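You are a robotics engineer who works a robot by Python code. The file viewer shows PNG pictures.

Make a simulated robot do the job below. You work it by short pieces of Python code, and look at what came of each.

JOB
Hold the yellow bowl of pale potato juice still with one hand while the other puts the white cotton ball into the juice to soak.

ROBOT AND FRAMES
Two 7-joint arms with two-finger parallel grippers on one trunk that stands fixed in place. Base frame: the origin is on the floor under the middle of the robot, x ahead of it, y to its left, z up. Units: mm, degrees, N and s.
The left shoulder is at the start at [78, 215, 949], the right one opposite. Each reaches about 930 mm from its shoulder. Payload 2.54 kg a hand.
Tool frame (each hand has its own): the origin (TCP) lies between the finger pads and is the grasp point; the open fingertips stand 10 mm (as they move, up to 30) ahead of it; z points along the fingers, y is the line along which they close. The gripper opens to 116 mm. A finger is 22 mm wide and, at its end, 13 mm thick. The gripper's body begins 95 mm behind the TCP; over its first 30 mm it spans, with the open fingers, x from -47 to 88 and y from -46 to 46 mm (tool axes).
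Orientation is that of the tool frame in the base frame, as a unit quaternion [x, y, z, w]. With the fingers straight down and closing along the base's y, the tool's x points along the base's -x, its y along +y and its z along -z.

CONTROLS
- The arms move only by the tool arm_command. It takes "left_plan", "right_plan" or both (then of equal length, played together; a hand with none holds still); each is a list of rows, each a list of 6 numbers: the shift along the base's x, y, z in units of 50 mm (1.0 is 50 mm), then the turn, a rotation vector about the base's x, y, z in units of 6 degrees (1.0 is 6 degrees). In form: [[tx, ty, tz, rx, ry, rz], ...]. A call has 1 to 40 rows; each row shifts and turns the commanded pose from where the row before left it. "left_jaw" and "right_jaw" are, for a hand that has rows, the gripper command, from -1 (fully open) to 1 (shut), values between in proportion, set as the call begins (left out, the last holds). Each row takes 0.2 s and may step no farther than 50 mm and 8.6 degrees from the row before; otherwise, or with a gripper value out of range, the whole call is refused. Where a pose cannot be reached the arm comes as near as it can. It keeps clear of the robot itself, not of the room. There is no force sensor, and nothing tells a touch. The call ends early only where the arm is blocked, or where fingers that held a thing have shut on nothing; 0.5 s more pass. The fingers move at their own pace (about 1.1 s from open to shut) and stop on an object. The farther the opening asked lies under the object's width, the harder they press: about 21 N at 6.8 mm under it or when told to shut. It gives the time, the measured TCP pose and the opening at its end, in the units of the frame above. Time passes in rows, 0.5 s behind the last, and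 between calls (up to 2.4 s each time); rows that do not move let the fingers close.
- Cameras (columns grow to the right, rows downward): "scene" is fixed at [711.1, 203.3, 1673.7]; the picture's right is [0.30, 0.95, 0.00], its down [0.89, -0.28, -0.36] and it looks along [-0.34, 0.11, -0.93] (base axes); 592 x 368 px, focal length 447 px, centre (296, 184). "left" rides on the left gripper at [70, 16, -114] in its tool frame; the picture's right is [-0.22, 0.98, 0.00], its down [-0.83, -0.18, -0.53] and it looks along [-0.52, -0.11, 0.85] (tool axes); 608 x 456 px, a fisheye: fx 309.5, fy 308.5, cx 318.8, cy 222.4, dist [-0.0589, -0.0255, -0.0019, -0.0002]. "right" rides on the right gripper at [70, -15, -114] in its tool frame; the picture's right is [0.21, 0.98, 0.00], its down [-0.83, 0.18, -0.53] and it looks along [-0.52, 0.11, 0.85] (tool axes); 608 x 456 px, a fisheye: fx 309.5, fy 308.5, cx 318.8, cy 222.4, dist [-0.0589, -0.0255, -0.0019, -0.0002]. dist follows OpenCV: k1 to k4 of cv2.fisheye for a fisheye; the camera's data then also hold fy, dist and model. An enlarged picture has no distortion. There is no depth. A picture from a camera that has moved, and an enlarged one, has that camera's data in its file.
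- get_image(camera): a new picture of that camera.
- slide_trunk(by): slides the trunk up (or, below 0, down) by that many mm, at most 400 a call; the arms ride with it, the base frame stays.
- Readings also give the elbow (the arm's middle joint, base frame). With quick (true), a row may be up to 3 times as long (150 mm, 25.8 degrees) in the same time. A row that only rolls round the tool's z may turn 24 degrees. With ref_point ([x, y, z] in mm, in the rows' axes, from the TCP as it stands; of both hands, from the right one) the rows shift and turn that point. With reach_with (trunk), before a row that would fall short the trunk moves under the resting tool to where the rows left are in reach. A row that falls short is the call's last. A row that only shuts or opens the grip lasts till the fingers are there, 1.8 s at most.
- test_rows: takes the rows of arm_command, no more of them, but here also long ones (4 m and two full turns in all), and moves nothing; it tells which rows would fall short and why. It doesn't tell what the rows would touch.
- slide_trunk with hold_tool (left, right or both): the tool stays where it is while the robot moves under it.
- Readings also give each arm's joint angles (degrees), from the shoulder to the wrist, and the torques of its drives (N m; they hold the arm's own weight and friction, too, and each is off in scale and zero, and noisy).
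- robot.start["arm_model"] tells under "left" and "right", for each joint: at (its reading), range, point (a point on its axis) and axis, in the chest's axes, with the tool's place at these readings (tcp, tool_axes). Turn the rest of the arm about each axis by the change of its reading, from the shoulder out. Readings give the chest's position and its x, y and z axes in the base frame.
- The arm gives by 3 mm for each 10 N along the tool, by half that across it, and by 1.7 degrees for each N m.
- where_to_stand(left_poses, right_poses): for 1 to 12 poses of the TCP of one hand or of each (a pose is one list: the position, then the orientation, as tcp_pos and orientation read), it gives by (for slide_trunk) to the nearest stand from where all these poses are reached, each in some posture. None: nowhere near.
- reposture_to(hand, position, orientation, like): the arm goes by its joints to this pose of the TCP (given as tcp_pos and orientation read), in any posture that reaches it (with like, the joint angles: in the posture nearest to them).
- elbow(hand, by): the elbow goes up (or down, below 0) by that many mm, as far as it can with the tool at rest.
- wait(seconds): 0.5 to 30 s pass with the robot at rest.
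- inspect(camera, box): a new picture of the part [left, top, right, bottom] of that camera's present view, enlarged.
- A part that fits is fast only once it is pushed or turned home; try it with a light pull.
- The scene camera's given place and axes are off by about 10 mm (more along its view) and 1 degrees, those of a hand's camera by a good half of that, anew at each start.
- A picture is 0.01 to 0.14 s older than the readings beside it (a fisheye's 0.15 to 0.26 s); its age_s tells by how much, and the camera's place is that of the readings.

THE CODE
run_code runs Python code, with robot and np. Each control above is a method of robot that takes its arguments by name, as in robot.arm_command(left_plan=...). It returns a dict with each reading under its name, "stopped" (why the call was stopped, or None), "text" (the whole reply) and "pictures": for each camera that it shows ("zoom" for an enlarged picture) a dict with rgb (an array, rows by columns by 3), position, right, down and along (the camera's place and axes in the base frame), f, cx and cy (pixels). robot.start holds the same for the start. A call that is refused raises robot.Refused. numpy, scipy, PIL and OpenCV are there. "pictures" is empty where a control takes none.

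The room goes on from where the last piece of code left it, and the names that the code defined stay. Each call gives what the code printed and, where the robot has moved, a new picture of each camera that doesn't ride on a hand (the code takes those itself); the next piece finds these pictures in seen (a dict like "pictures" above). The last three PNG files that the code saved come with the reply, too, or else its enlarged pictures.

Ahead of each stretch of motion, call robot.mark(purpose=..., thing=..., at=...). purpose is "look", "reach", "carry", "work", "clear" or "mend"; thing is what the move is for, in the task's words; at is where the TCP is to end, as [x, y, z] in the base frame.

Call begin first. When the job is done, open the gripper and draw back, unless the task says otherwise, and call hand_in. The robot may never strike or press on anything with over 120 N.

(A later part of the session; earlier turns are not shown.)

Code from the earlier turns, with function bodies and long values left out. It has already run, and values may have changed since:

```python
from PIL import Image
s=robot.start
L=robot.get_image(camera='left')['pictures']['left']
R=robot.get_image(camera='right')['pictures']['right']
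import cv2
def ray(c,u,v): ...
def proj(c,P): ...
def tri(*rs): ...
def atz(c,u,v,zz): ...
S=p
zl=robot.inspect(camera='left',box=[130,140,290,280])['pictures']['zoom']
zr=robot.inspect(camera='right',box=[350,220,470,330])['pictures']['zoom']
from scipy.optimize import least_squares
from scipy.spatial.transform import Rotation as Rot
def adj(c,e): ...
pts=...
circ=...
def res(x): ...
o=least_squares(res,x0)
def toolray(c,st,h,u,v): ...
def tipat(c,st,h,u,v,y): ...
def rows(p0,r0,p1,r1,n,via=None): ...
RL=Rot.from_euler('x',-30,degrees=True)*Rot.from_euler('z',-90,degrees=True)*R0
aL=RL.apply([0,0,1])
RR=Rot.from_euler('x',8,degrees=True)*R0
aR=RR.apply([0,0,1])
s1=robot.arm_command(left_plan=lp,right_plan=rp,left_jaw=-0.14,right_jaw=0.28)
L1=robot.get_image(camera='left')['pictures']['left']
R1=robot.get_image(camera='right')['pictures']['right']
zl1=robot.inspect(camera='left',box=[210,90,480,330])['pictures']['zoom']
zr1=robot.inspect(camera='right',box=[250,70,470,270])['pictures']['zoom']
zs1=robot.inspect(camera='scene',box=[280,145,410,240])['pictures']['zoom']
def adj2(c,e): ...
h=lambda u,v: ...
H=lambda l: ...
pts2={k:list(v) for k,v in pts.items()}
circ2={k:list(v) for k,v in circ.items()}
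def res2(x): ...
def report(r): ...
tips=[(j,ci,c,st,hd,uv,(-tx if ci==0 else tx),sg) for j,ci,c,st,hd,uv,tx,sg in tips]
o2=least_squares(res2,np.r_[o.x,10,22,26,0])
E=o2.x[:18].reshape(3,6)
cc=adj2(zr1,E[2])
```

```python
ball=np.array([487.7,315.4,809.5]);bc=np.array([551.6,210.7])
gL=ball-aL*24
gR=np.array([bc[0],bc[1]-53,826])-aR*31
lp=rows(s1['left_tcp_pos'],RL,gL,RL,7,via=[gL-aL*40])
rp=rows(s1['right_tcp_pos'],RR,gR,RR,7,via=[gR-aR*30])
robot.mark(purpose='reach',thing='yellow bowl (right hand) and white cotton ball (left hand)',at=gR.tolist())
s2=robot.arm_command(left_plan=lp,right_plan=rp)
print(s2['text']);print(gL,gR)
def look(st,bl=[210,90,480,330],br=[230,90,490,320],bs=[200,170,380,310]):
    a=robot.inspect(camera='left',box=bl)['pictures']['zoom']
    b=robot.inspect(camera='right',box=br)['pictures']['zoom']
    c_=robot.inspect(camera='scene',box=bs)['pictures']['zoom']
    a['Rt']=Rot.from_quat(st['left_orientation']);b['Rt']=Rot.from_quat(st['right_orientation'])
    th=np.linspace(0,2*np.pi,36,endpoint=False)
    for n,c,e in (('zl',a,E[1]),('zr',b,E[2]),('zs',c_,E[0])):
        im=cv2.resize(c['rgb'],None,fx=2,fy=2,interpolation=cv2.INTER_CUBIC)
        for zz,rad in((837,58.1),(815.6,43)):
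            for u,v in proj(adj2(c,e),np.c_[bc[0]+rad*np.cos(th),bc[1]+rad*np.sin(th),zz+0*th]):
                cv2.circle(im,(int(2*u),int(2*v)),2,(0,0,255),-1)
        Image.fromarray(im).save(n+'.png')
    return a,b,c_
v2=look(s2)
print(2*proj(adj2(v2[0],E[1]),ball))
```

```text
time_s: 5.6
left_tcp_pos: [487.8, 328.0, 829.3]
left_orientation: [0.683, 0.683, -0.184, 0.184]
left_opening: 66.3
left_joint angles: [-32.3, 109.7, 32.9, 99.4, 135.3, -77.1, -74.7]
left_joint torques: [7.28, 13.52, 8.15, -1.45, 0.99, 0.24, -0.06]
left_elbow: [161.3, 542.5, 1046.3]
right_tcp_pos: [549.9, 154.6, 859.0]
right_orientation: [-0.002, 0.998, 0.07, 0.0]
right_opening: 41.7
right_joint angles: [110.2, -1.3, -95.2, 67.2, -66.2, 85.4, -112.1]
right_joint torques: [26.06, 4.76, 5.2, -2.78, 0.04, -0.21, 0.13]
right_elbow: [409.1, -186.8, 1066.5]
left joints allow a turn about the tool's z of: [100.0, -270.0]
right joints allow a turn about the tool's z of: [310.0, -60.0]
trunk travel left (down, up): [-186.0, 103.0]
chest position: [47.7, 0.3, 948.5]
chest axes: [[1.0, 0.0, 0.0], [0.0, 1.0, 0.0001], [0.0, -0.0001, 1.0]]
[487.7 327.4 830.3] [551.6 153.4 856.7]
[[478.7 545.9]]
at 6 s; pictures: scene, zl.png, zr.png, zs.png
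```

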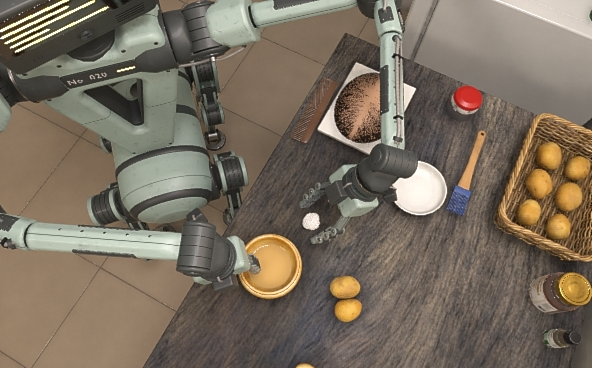

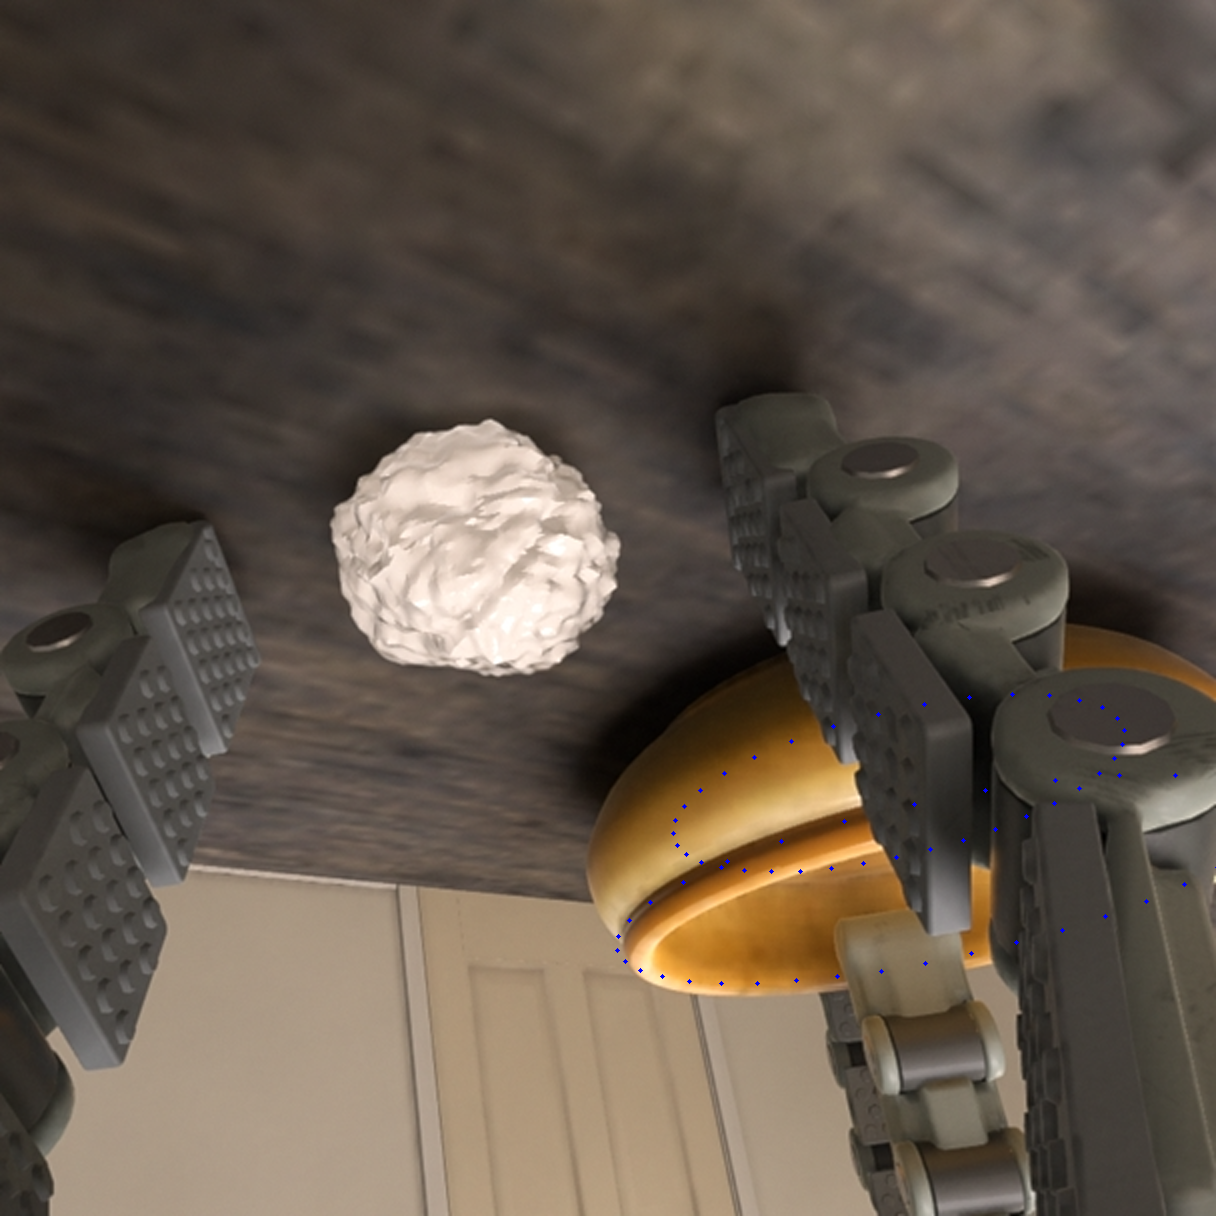

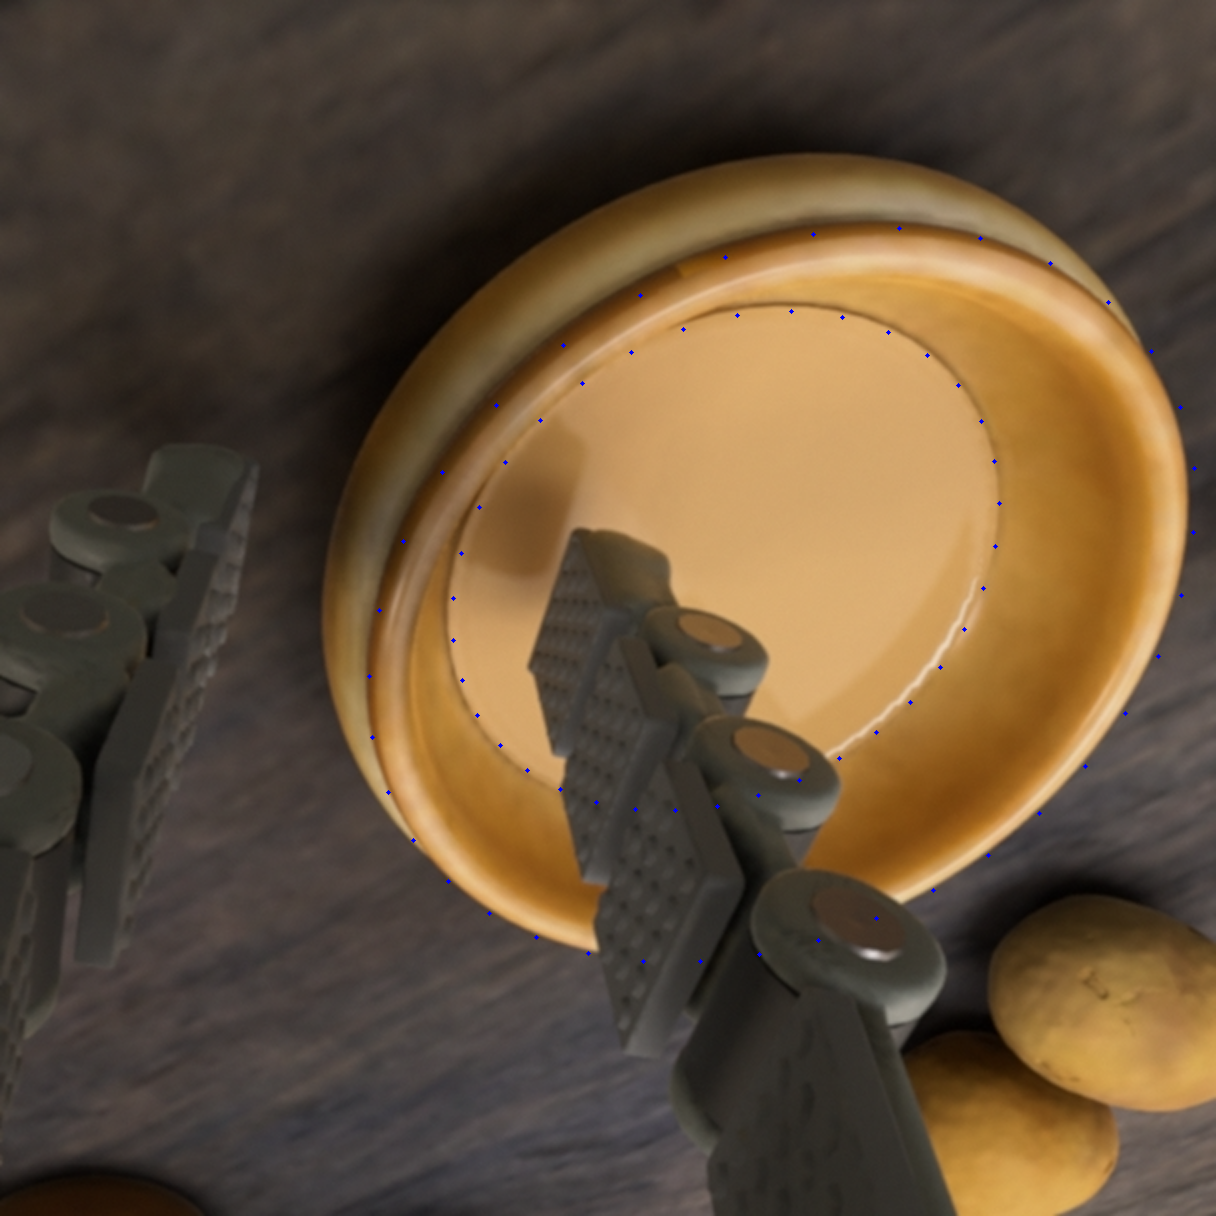

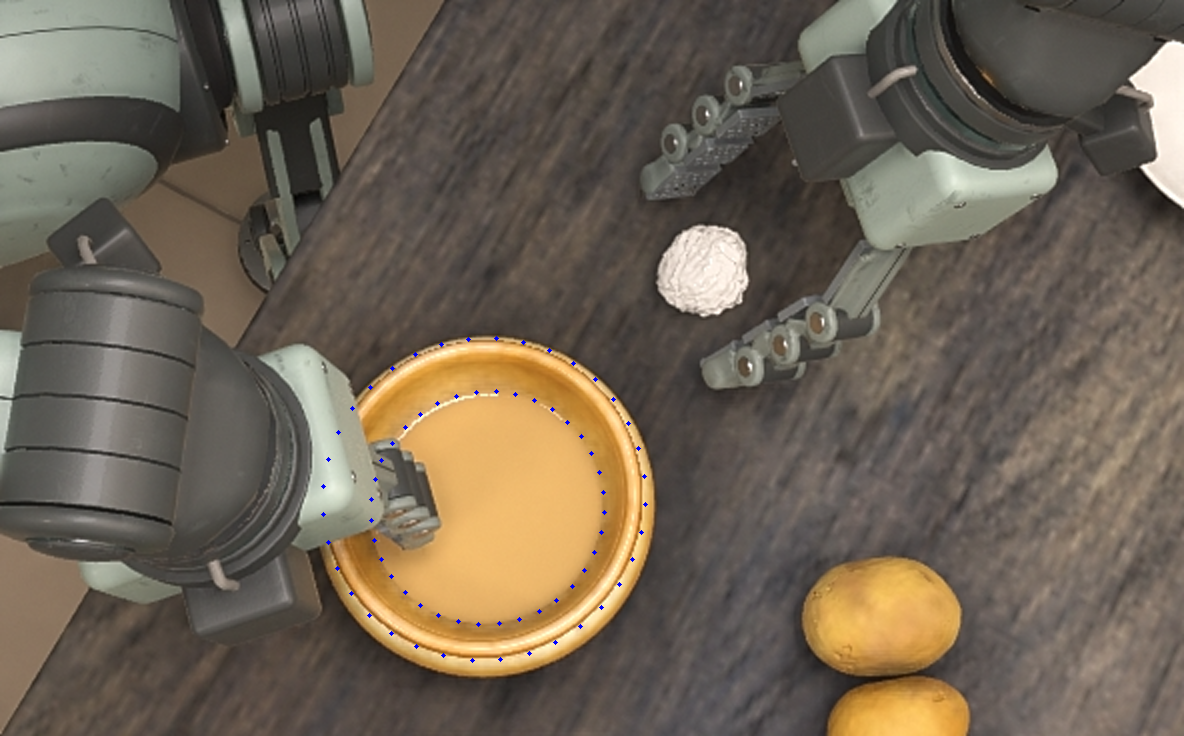

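```python
robot.mark(purpose='reach',thing='yellow bowl',at=[550,153.3,856.5])
s3=robot.arm_command(right_plan=[[0,-1.3/50,-2.5/50,0,0,0]]+[[0]*6]*3,right_jaw=1)
print(s3['text'])
v3=look(s3)
```

```text
time_s: 6.7
left_tcp_pos: [487.6, 328.3, 829.3]
left_orientation: [0.683, 0.683, -0.184, 0.184]
left_opening: 66.3
left_joint angles: [-32.2, 109.6, 32.9, 99.4, 135.3, -77.2, -74.7]
left_joint torques: [6.88, 14.2, 8.68, -1.78, 1.05, 0.25, -0.05]
left_elbow: [161.3, 538.8, 1042.1]
right_tcp_pos: [550.5, 152.7, 854.9]
right_orientation: [-0.002, 0.998, 0.07, 0.0]
right_opening: 12.7
right_joint angles: [110.1, -1.0, -95.3, 67.7, -66.4, 85.1, -111.9]
right_joint torques: [26.16, 3.73, 5.15, -3.67, 0.25, 0.06, -0.01]
right_elbow: [408.5, -189.4, 1066.9]
right joints allow a turn about the tool's z of: [310.0, -60.0]
trunk travel left (down, up): [-186.0, 103.0]
chest position: [47.7, 0.4, 948.5]
chest axes: [[1.0, 0.0, 0.0], [0.0, 1.0, 0.0], [0.0, 0.0, 1.0]]
at 7 s; pictures: scene, zl.png, zr.png, zs.png
```

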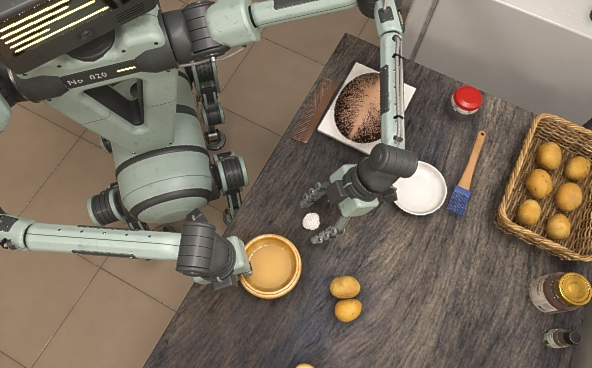

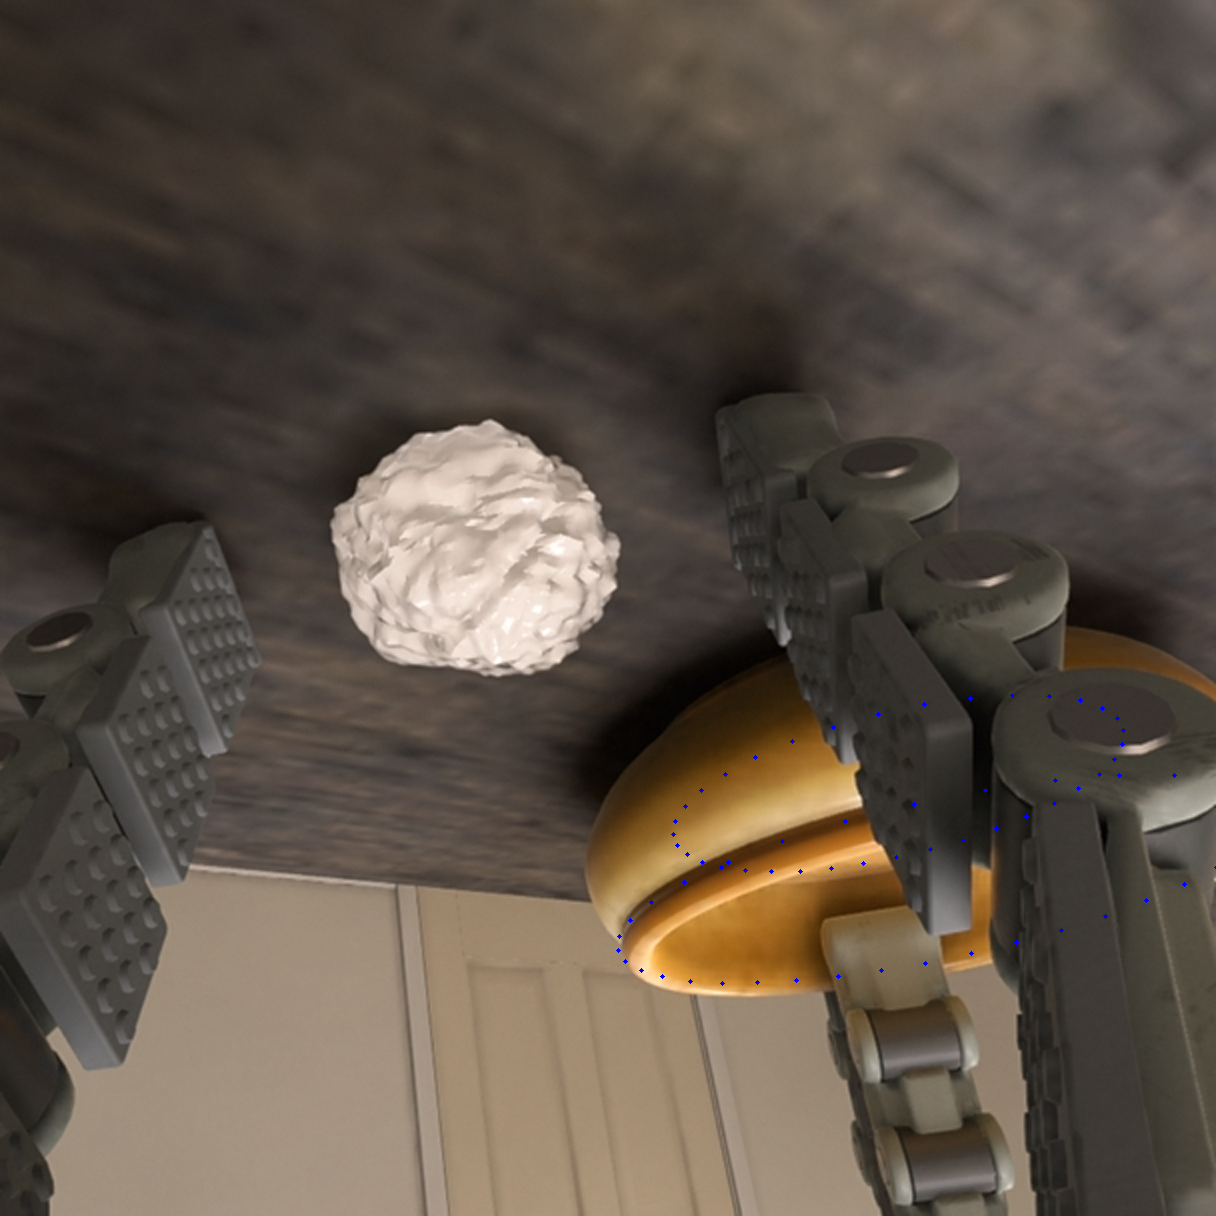

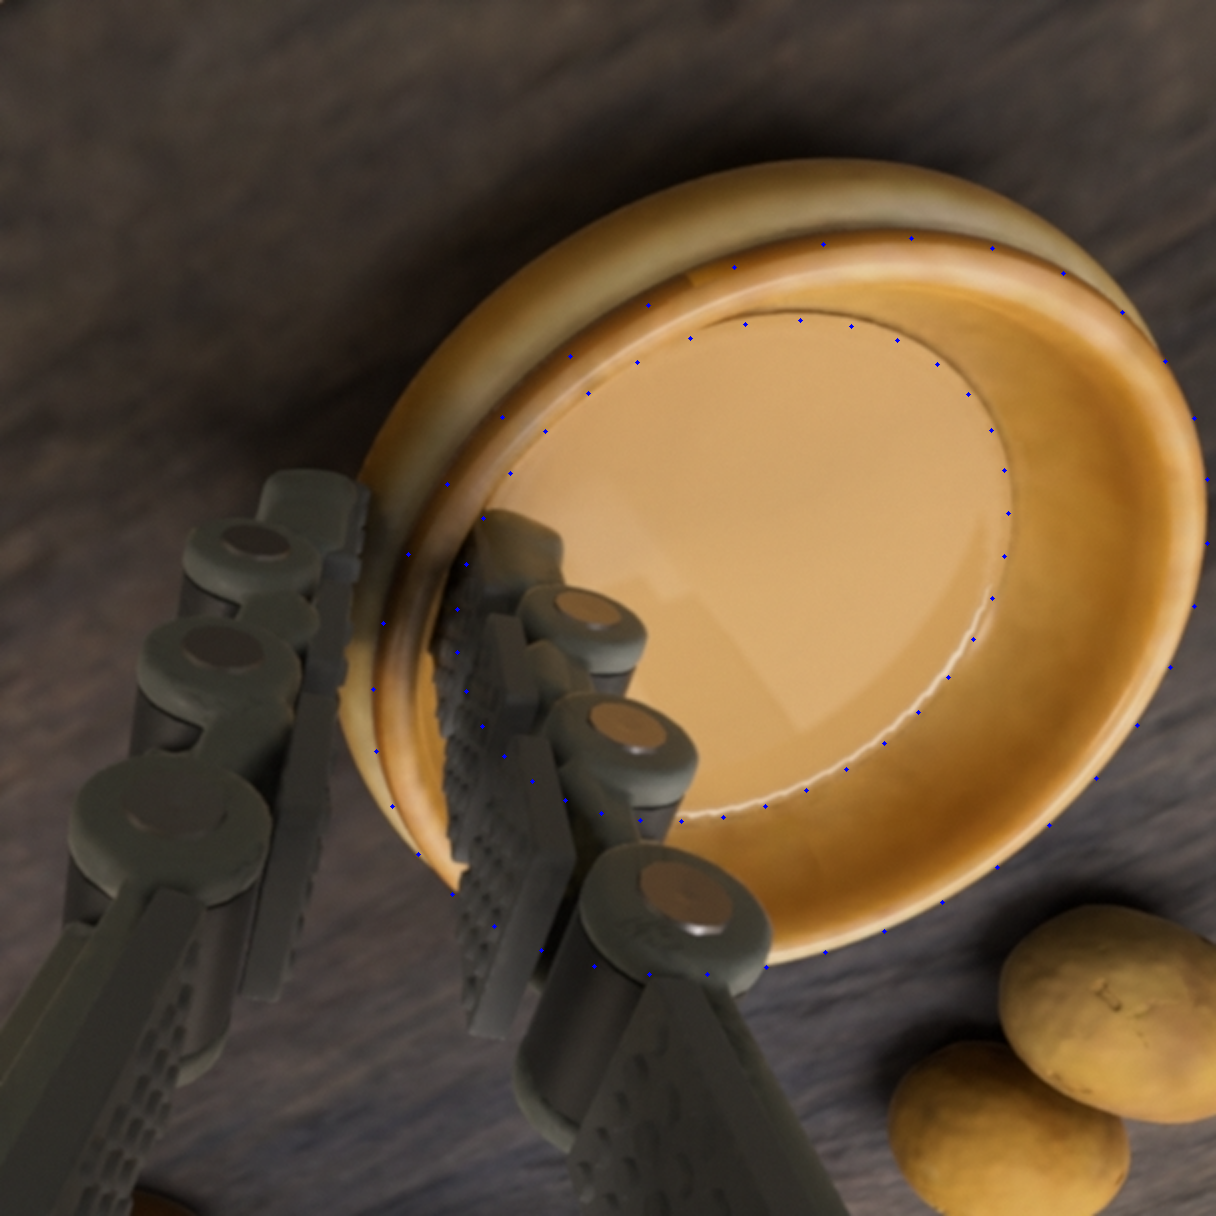

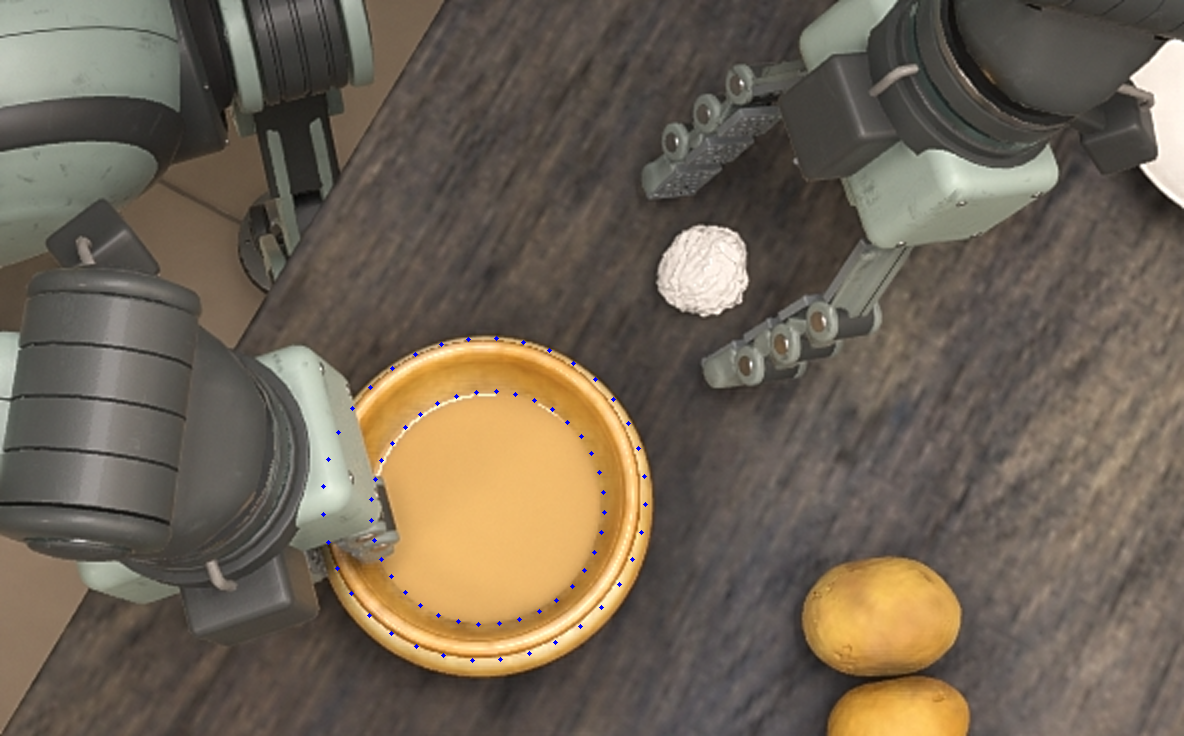

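```python
robot.mark(purpose='reach',thing='white cotton ball',at=gL.tolist())
s4=robot.arm_command(left_plan=[[0]*6],left_jaw=1-2*30/116)
print(s4['text'])
v4=look(s4)
p0=np.array(s4['left_tcp_pos']);off=ball-p0
dL=np.array([551.2,208,830])-off
lp=rows(p0,RL,dL,RL,14,via=[p0+[0,0,115],dL+[0,12,85]])
P=p0+np.cumsum(np.array(lp)[:,:3],0)*50+off
rad=np.linalg.norm(P[:,:2]-bc,axis=1)
print(np.c_[P,rad,np.hypot(rad-54,P[:,2]-837)-23])
print(robot.test_rows(left_plan=lp)['text'])
print([atz(adj2(v4[2],E[0]),*h(778,105),zz)-p0 for zz in (980,1030)])
```

```text
time_s: 8.1
left_tcp_pos: [486.5, 327.9, 831.6]
left_orientation: [0.683, 0.683, -0.182, 0.182]
left_opening: 27.8
left_joint angles: [-31.9, 109.7, 32.9, 99.6, 135.1, -77.4, -74.4]
left_joint torques: [6.25, 14.38, 7.52, -1.83, 0.26, 0.57, -0.09]
left_elbow: [158.2, 539.5, 1047.3]
right_tcp_pos: [550.4, 152.6, 854.9]
right_orientation: [-0.002, 0.998, 0.07, 0.001]
right_opening: 12.7
right_joint angles: [110.0, -1.1, -95.3, 67.7, -66.4, 85.1, -111.9]
right_joint torques: [26.79, 4.22, 5.49, -3.37, 0.39, -0.03, 0.01]
right_elbow: [408.5, -189.4, 1066.9]
left joints allow a turn about the tool's z of: [100.0, -270.0]
trunk travel left (down, up): [-186.0, 103.0]
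chest position: [47.5, 0.3, 948.5]
chest axes: [[1.0, 0.0, 0.0003], [0.0, 1.0, 0.0002], [-0.0003, -0.0002, 1.0]]
[[487.9 315.1 821.  122.3  47.1]
 [489.  313.4 836.4 120.3  43.3]
 [491.6 309.4 853.4 115.5  40.7]
 [496.2 302.6 869.5 107.3  39.4]
 [502.6 292.7 882.6  95.5  38.6]
 [510.6 280.2 891.3  80.7  37.5]
 [519.5 266.2 894.8  64.1  35.6]
 [528.3 251.9 892.9  47.3  33.3]
 [536.3 238.5 886.3  31.7  31.1]
 [542.7 227.2 875.9  18.7  29.5]
 [547.3 218.6 863.3   9.   29.1]
 [549.9 212.8 850.2   2.7  29.9]
 [551.  209.5 838.5   1.3  29.7]
 [551.2 208.  830.    2.7  28.7]]
every row is in reach
[array([  0.3,   6. , 148.4]), array([ 16.7,  -2.7, 198.4])]
at 8 s; pictures: scene, zl.png, zr.png, zs.png
```

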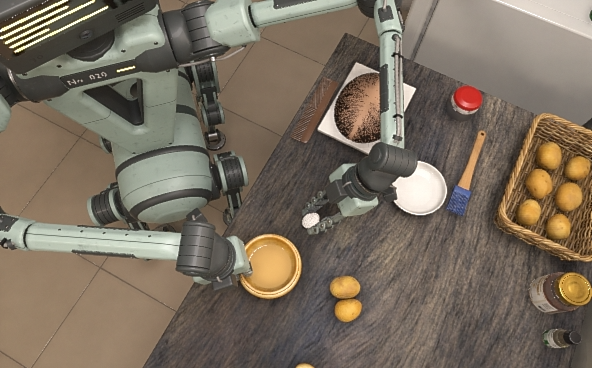

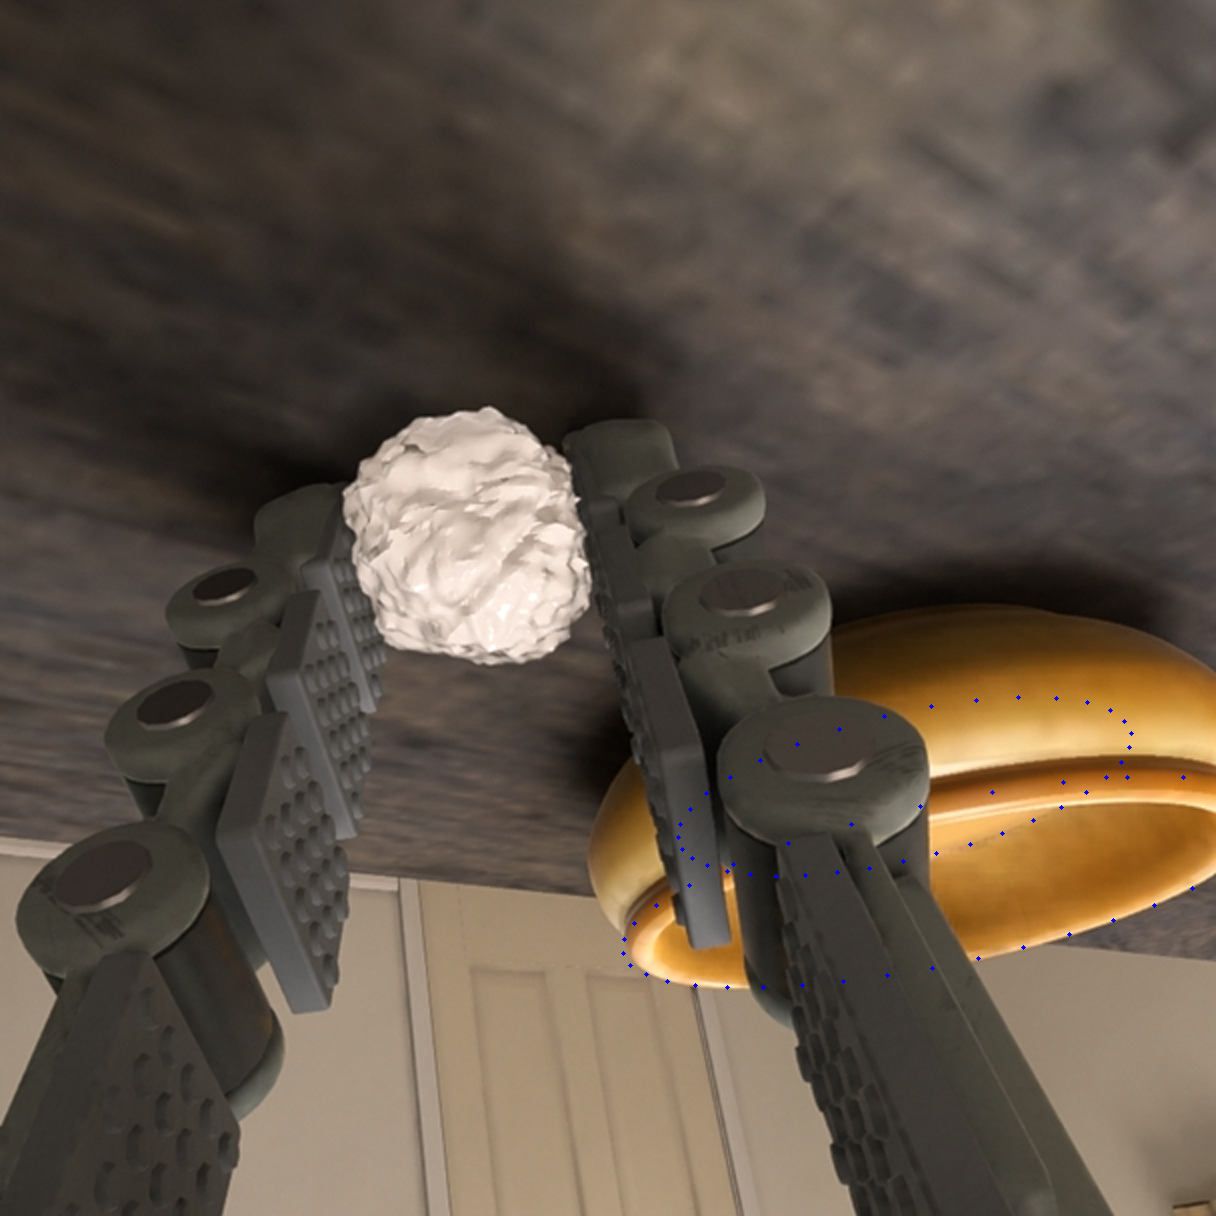

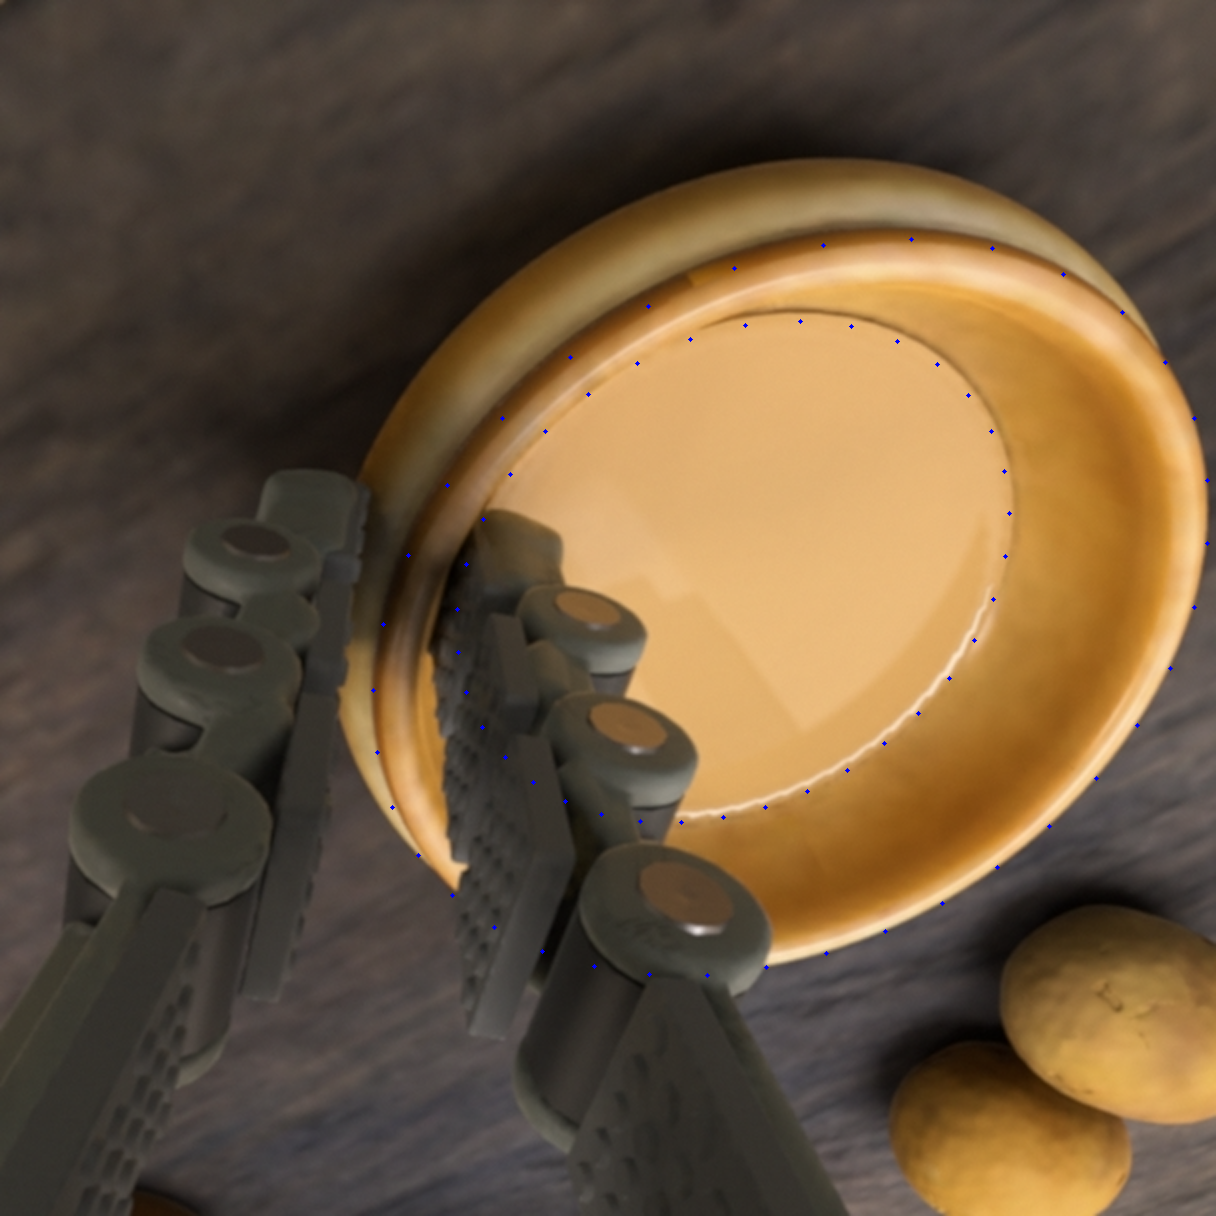

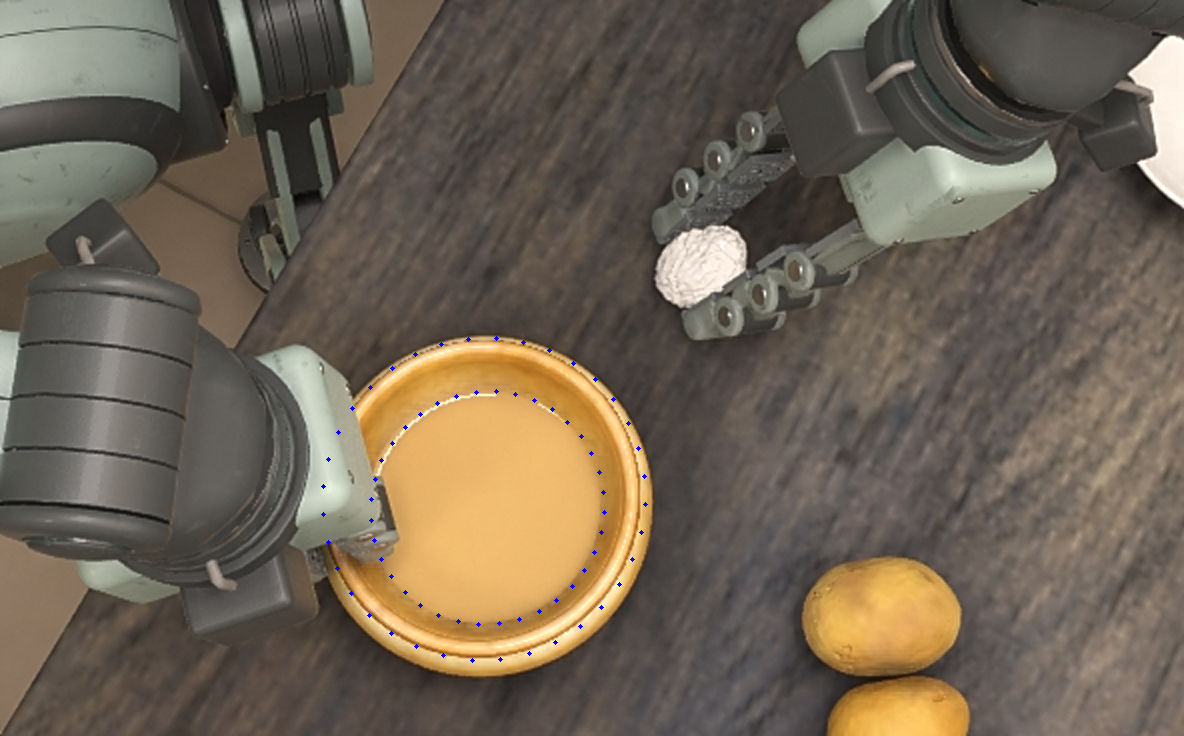

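```python
dL=np.array([550.5,221,852.5])
p0=np.array([487.2,327.9,830.5])
lp=rows(p0,RL,dL,RL,14,via=[p0+[0,0,110],dL+[0,12,80]])
robot.mark(purpose='carry',thing='white cotton ball',at=dL.tolist())
s5=robot.arm_command(left_plan=lp)
print(s5['text'])
v5=look(s5)
```

```text
time_s: 11.3
left_tcp_pos: [550.3, 220.4, 850.2]
left_orientation: [0.683, 0.683, -0.181, 0.183]
left_opening: 27.0
left_joint angles: [-43.1, 128.6, 41.0, 94.2, 145.1, -67.4, -70.0]
left_joint torques: [9.08, 8.33, 8.36, -3.5, 0.92, 0.5, -0.06]
left_elbow: [243.6, 479.1, 1103.5]
right_tcp_pos: [550.5, 152.7, 854.9]
right_orientation: [-0.002, 0.998, 0.069, 0.0]
right_opening: 12.7
right_joint angles: [110.1, -1.1, -95.3, 67.7, -66.4, 85.2, -111.9]
right_joint torques: [26.0, 3.41, 5.39, -3.56, 0.19, -0.17, 0.03]
right_elbow: [405.8, -186.4, 1064.2]
left joints allow a turn about the tool's z of: [110.0, -250.0]
trunk travel left (down, up): [-186.0, 103.0]
chest position: [47.7, 0.4, 948.5]
chest axes: [[1.0, 0.0, 0.0], [0.0, 1.0, 0.0], [0.0, 0.0, 1.0]]
at 12 s; pictures: scene, zl.png, zr.png, zs.png
```

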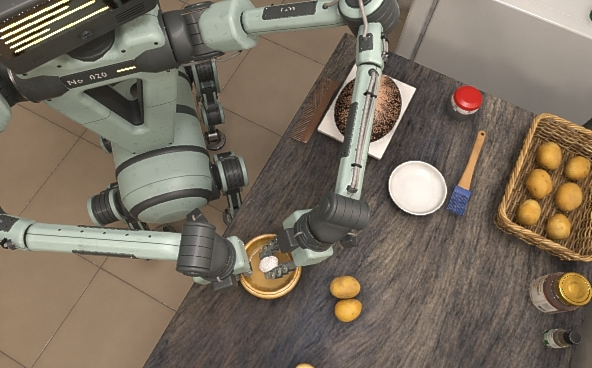

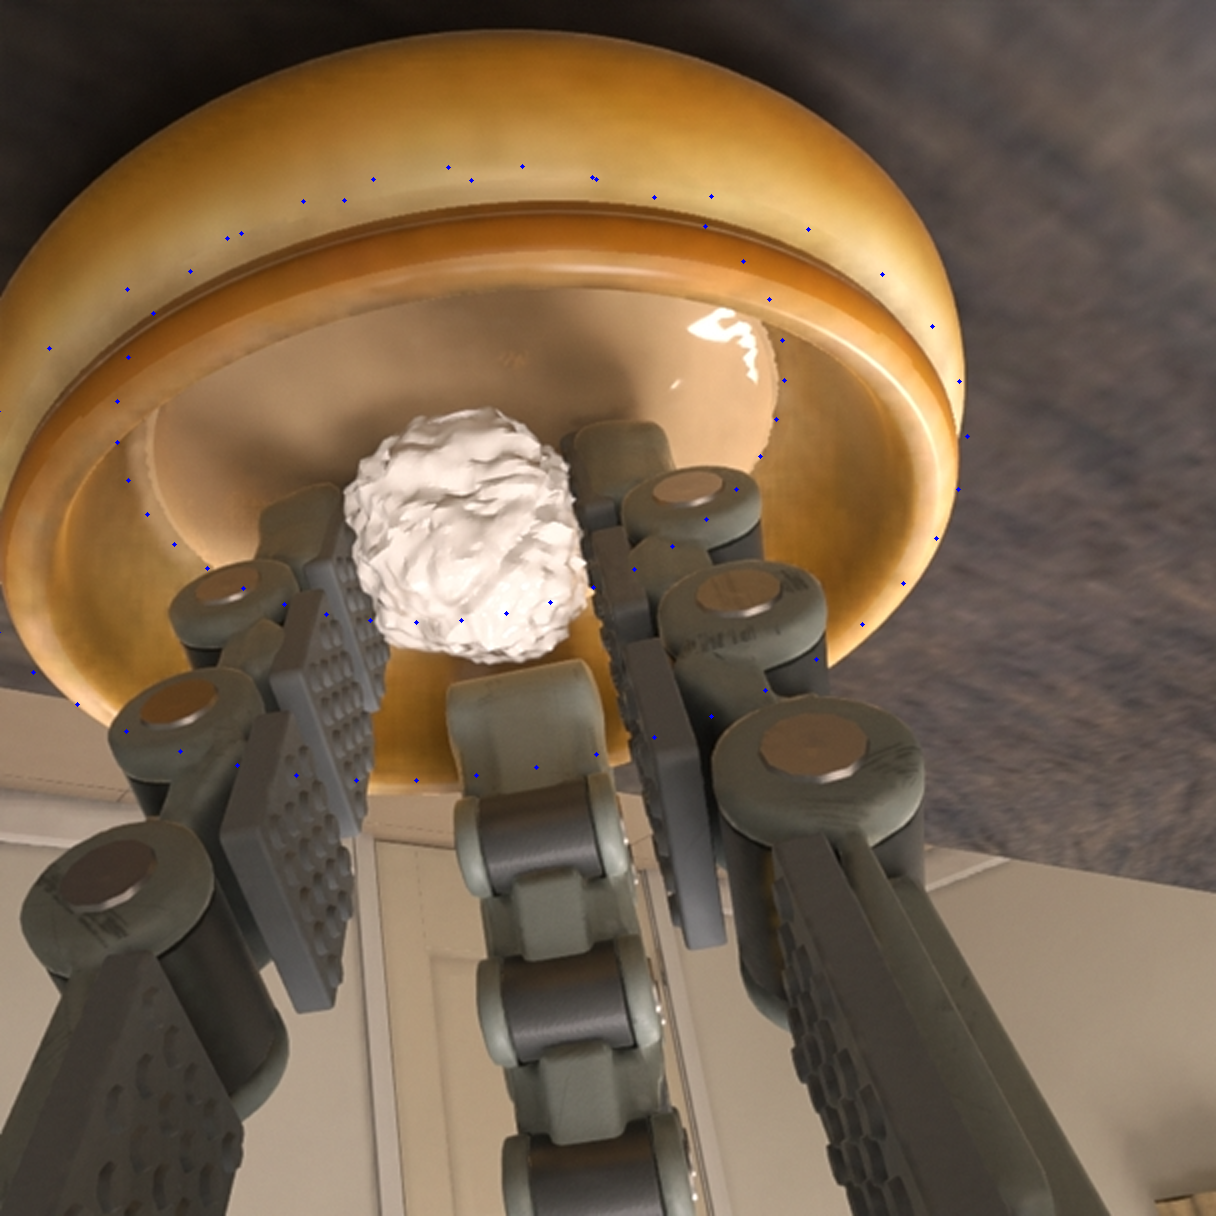

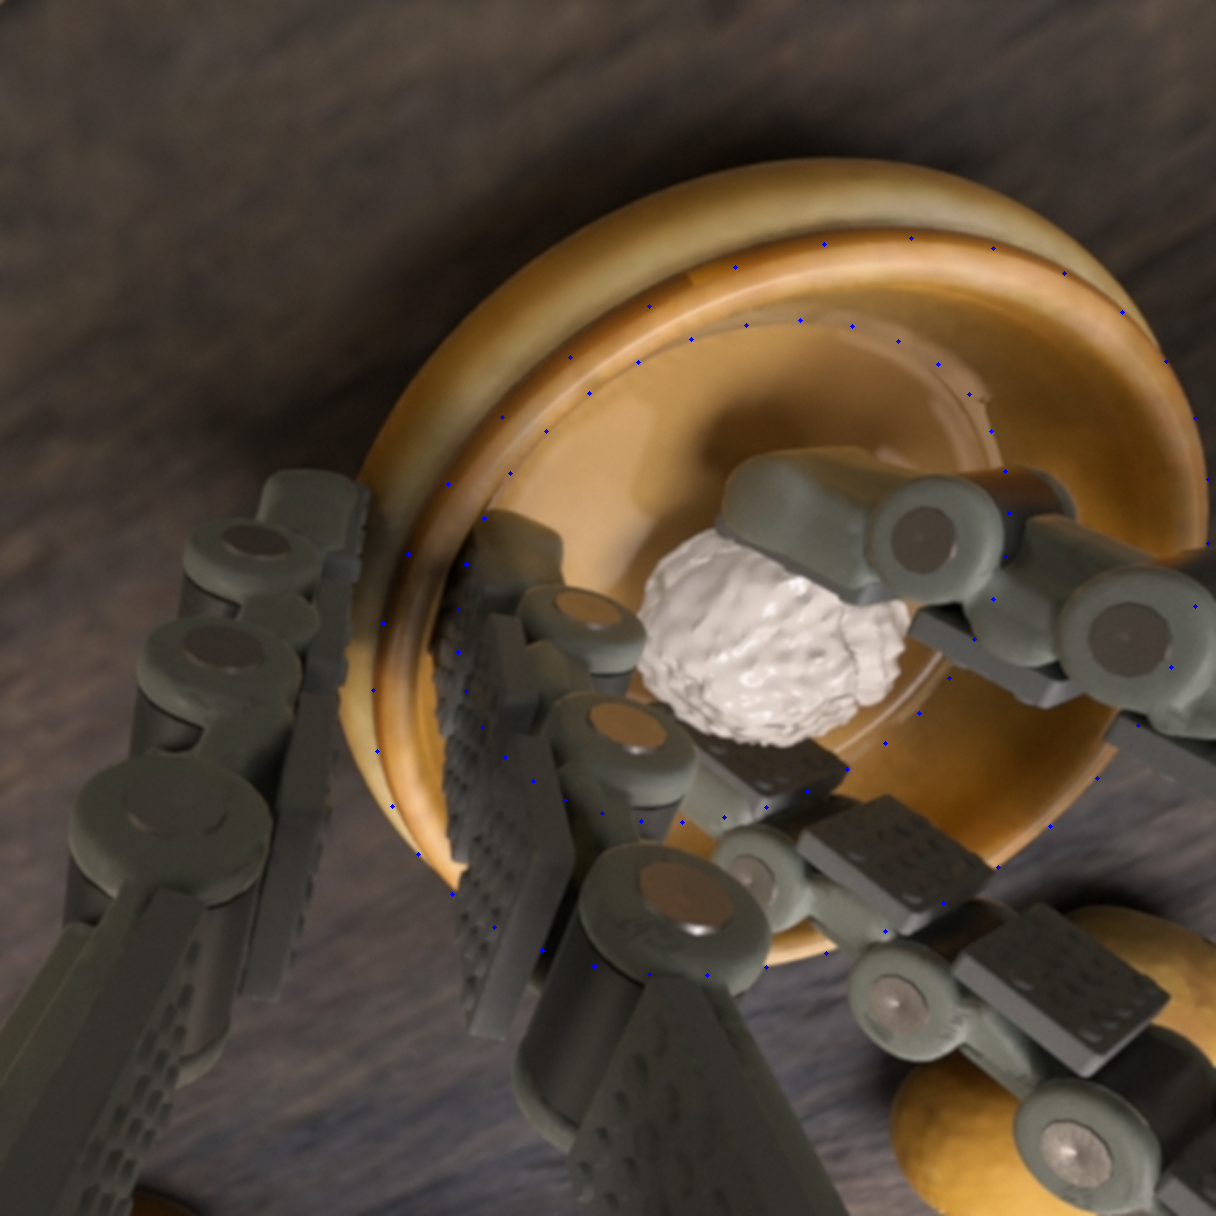

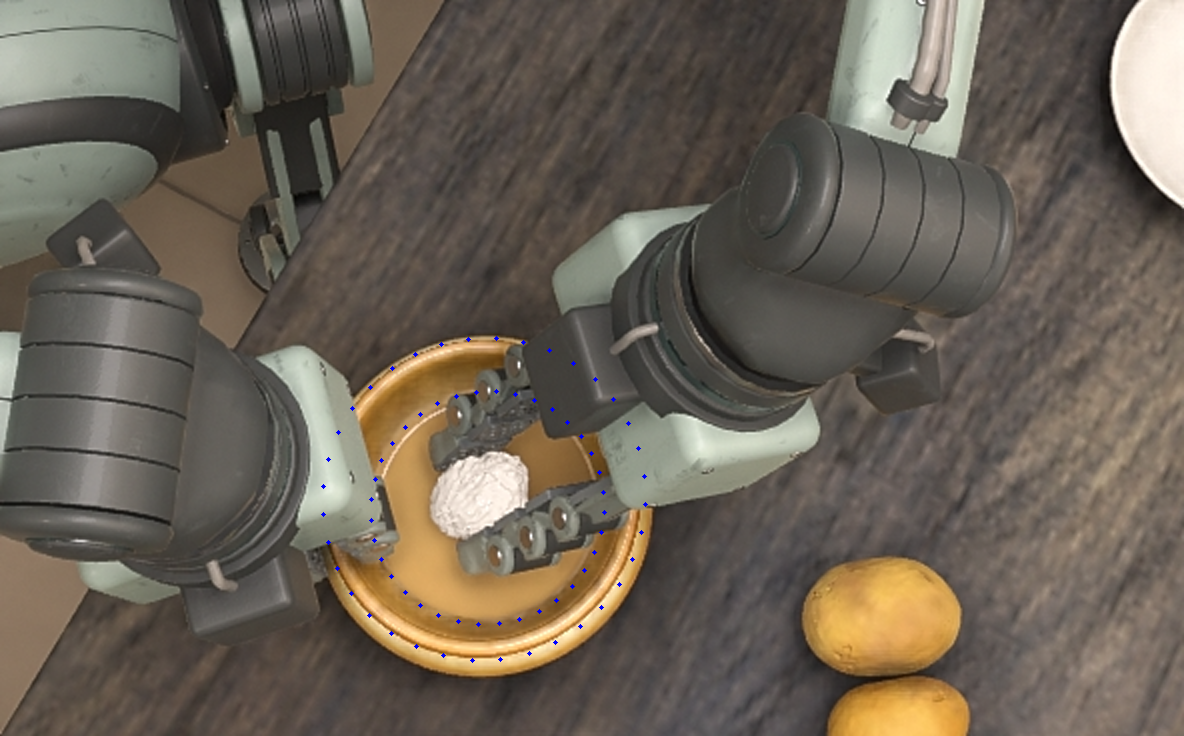

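```python
p0=np.array(s5['left_tcp_pos']);eL=np.array([535,300,975.])
robot.mark(purpose='clear',thing='white cotton ball',at=eL.tolist())
lp=[[0]*6]*5+rows(p0,RL,eL,RL,8,via=[p0+[0,15,80]])
s6=robot.arm_command(left_plan=lp,left_jaw=1-2*48/116)
print(s6['text'])
v6=look(s6)
```

```text
time_s: 15.1
left_tcp_pos: [535.0, 299.8, 976.4]
left_orientation: [0.683, 0.683, -0.182, 0.184]
left_opening: 47.9
left_joint angles: [-33.0, 125.6, 43.4, 81.1, 147.1, -89.4, -72.2]
left_joint torques: [7.91, 13.0, 7.94, -4.44, 1.18, 0.24, -0.11]
left_elbow: [208.1, 492.3, 1121.0]
right_tcp_pos: [550.5, 152.7, 854.9]
right_orientation: [-0.002, 0.998, 0.069, 0.0]
right_opening: 12.7
right_joint angles: [110.1, -1.1, -95.3, 67.7, -66.4, 85.2, -111.9]
right_joint torques: [26.54, 3.87, 5.28, -3.27, 0.24, -0.08, 0.02]
right_elbow: [405.8, -186.4, 1064.2]
left joints allow a turn about the tool's z of: [110.0, -250.0]
trunk travel left (down, up): [-186.0, 103.0]
chest position: [47.7, 0.4, 948.5]
chest axes: [[1.0, 0.0, 0.0], [0.0, 1.0, 0.0], [0.0, 0.0, 1.0]]
at 15 s; pictures: scene, zl.png, zr.png, zs.png
```

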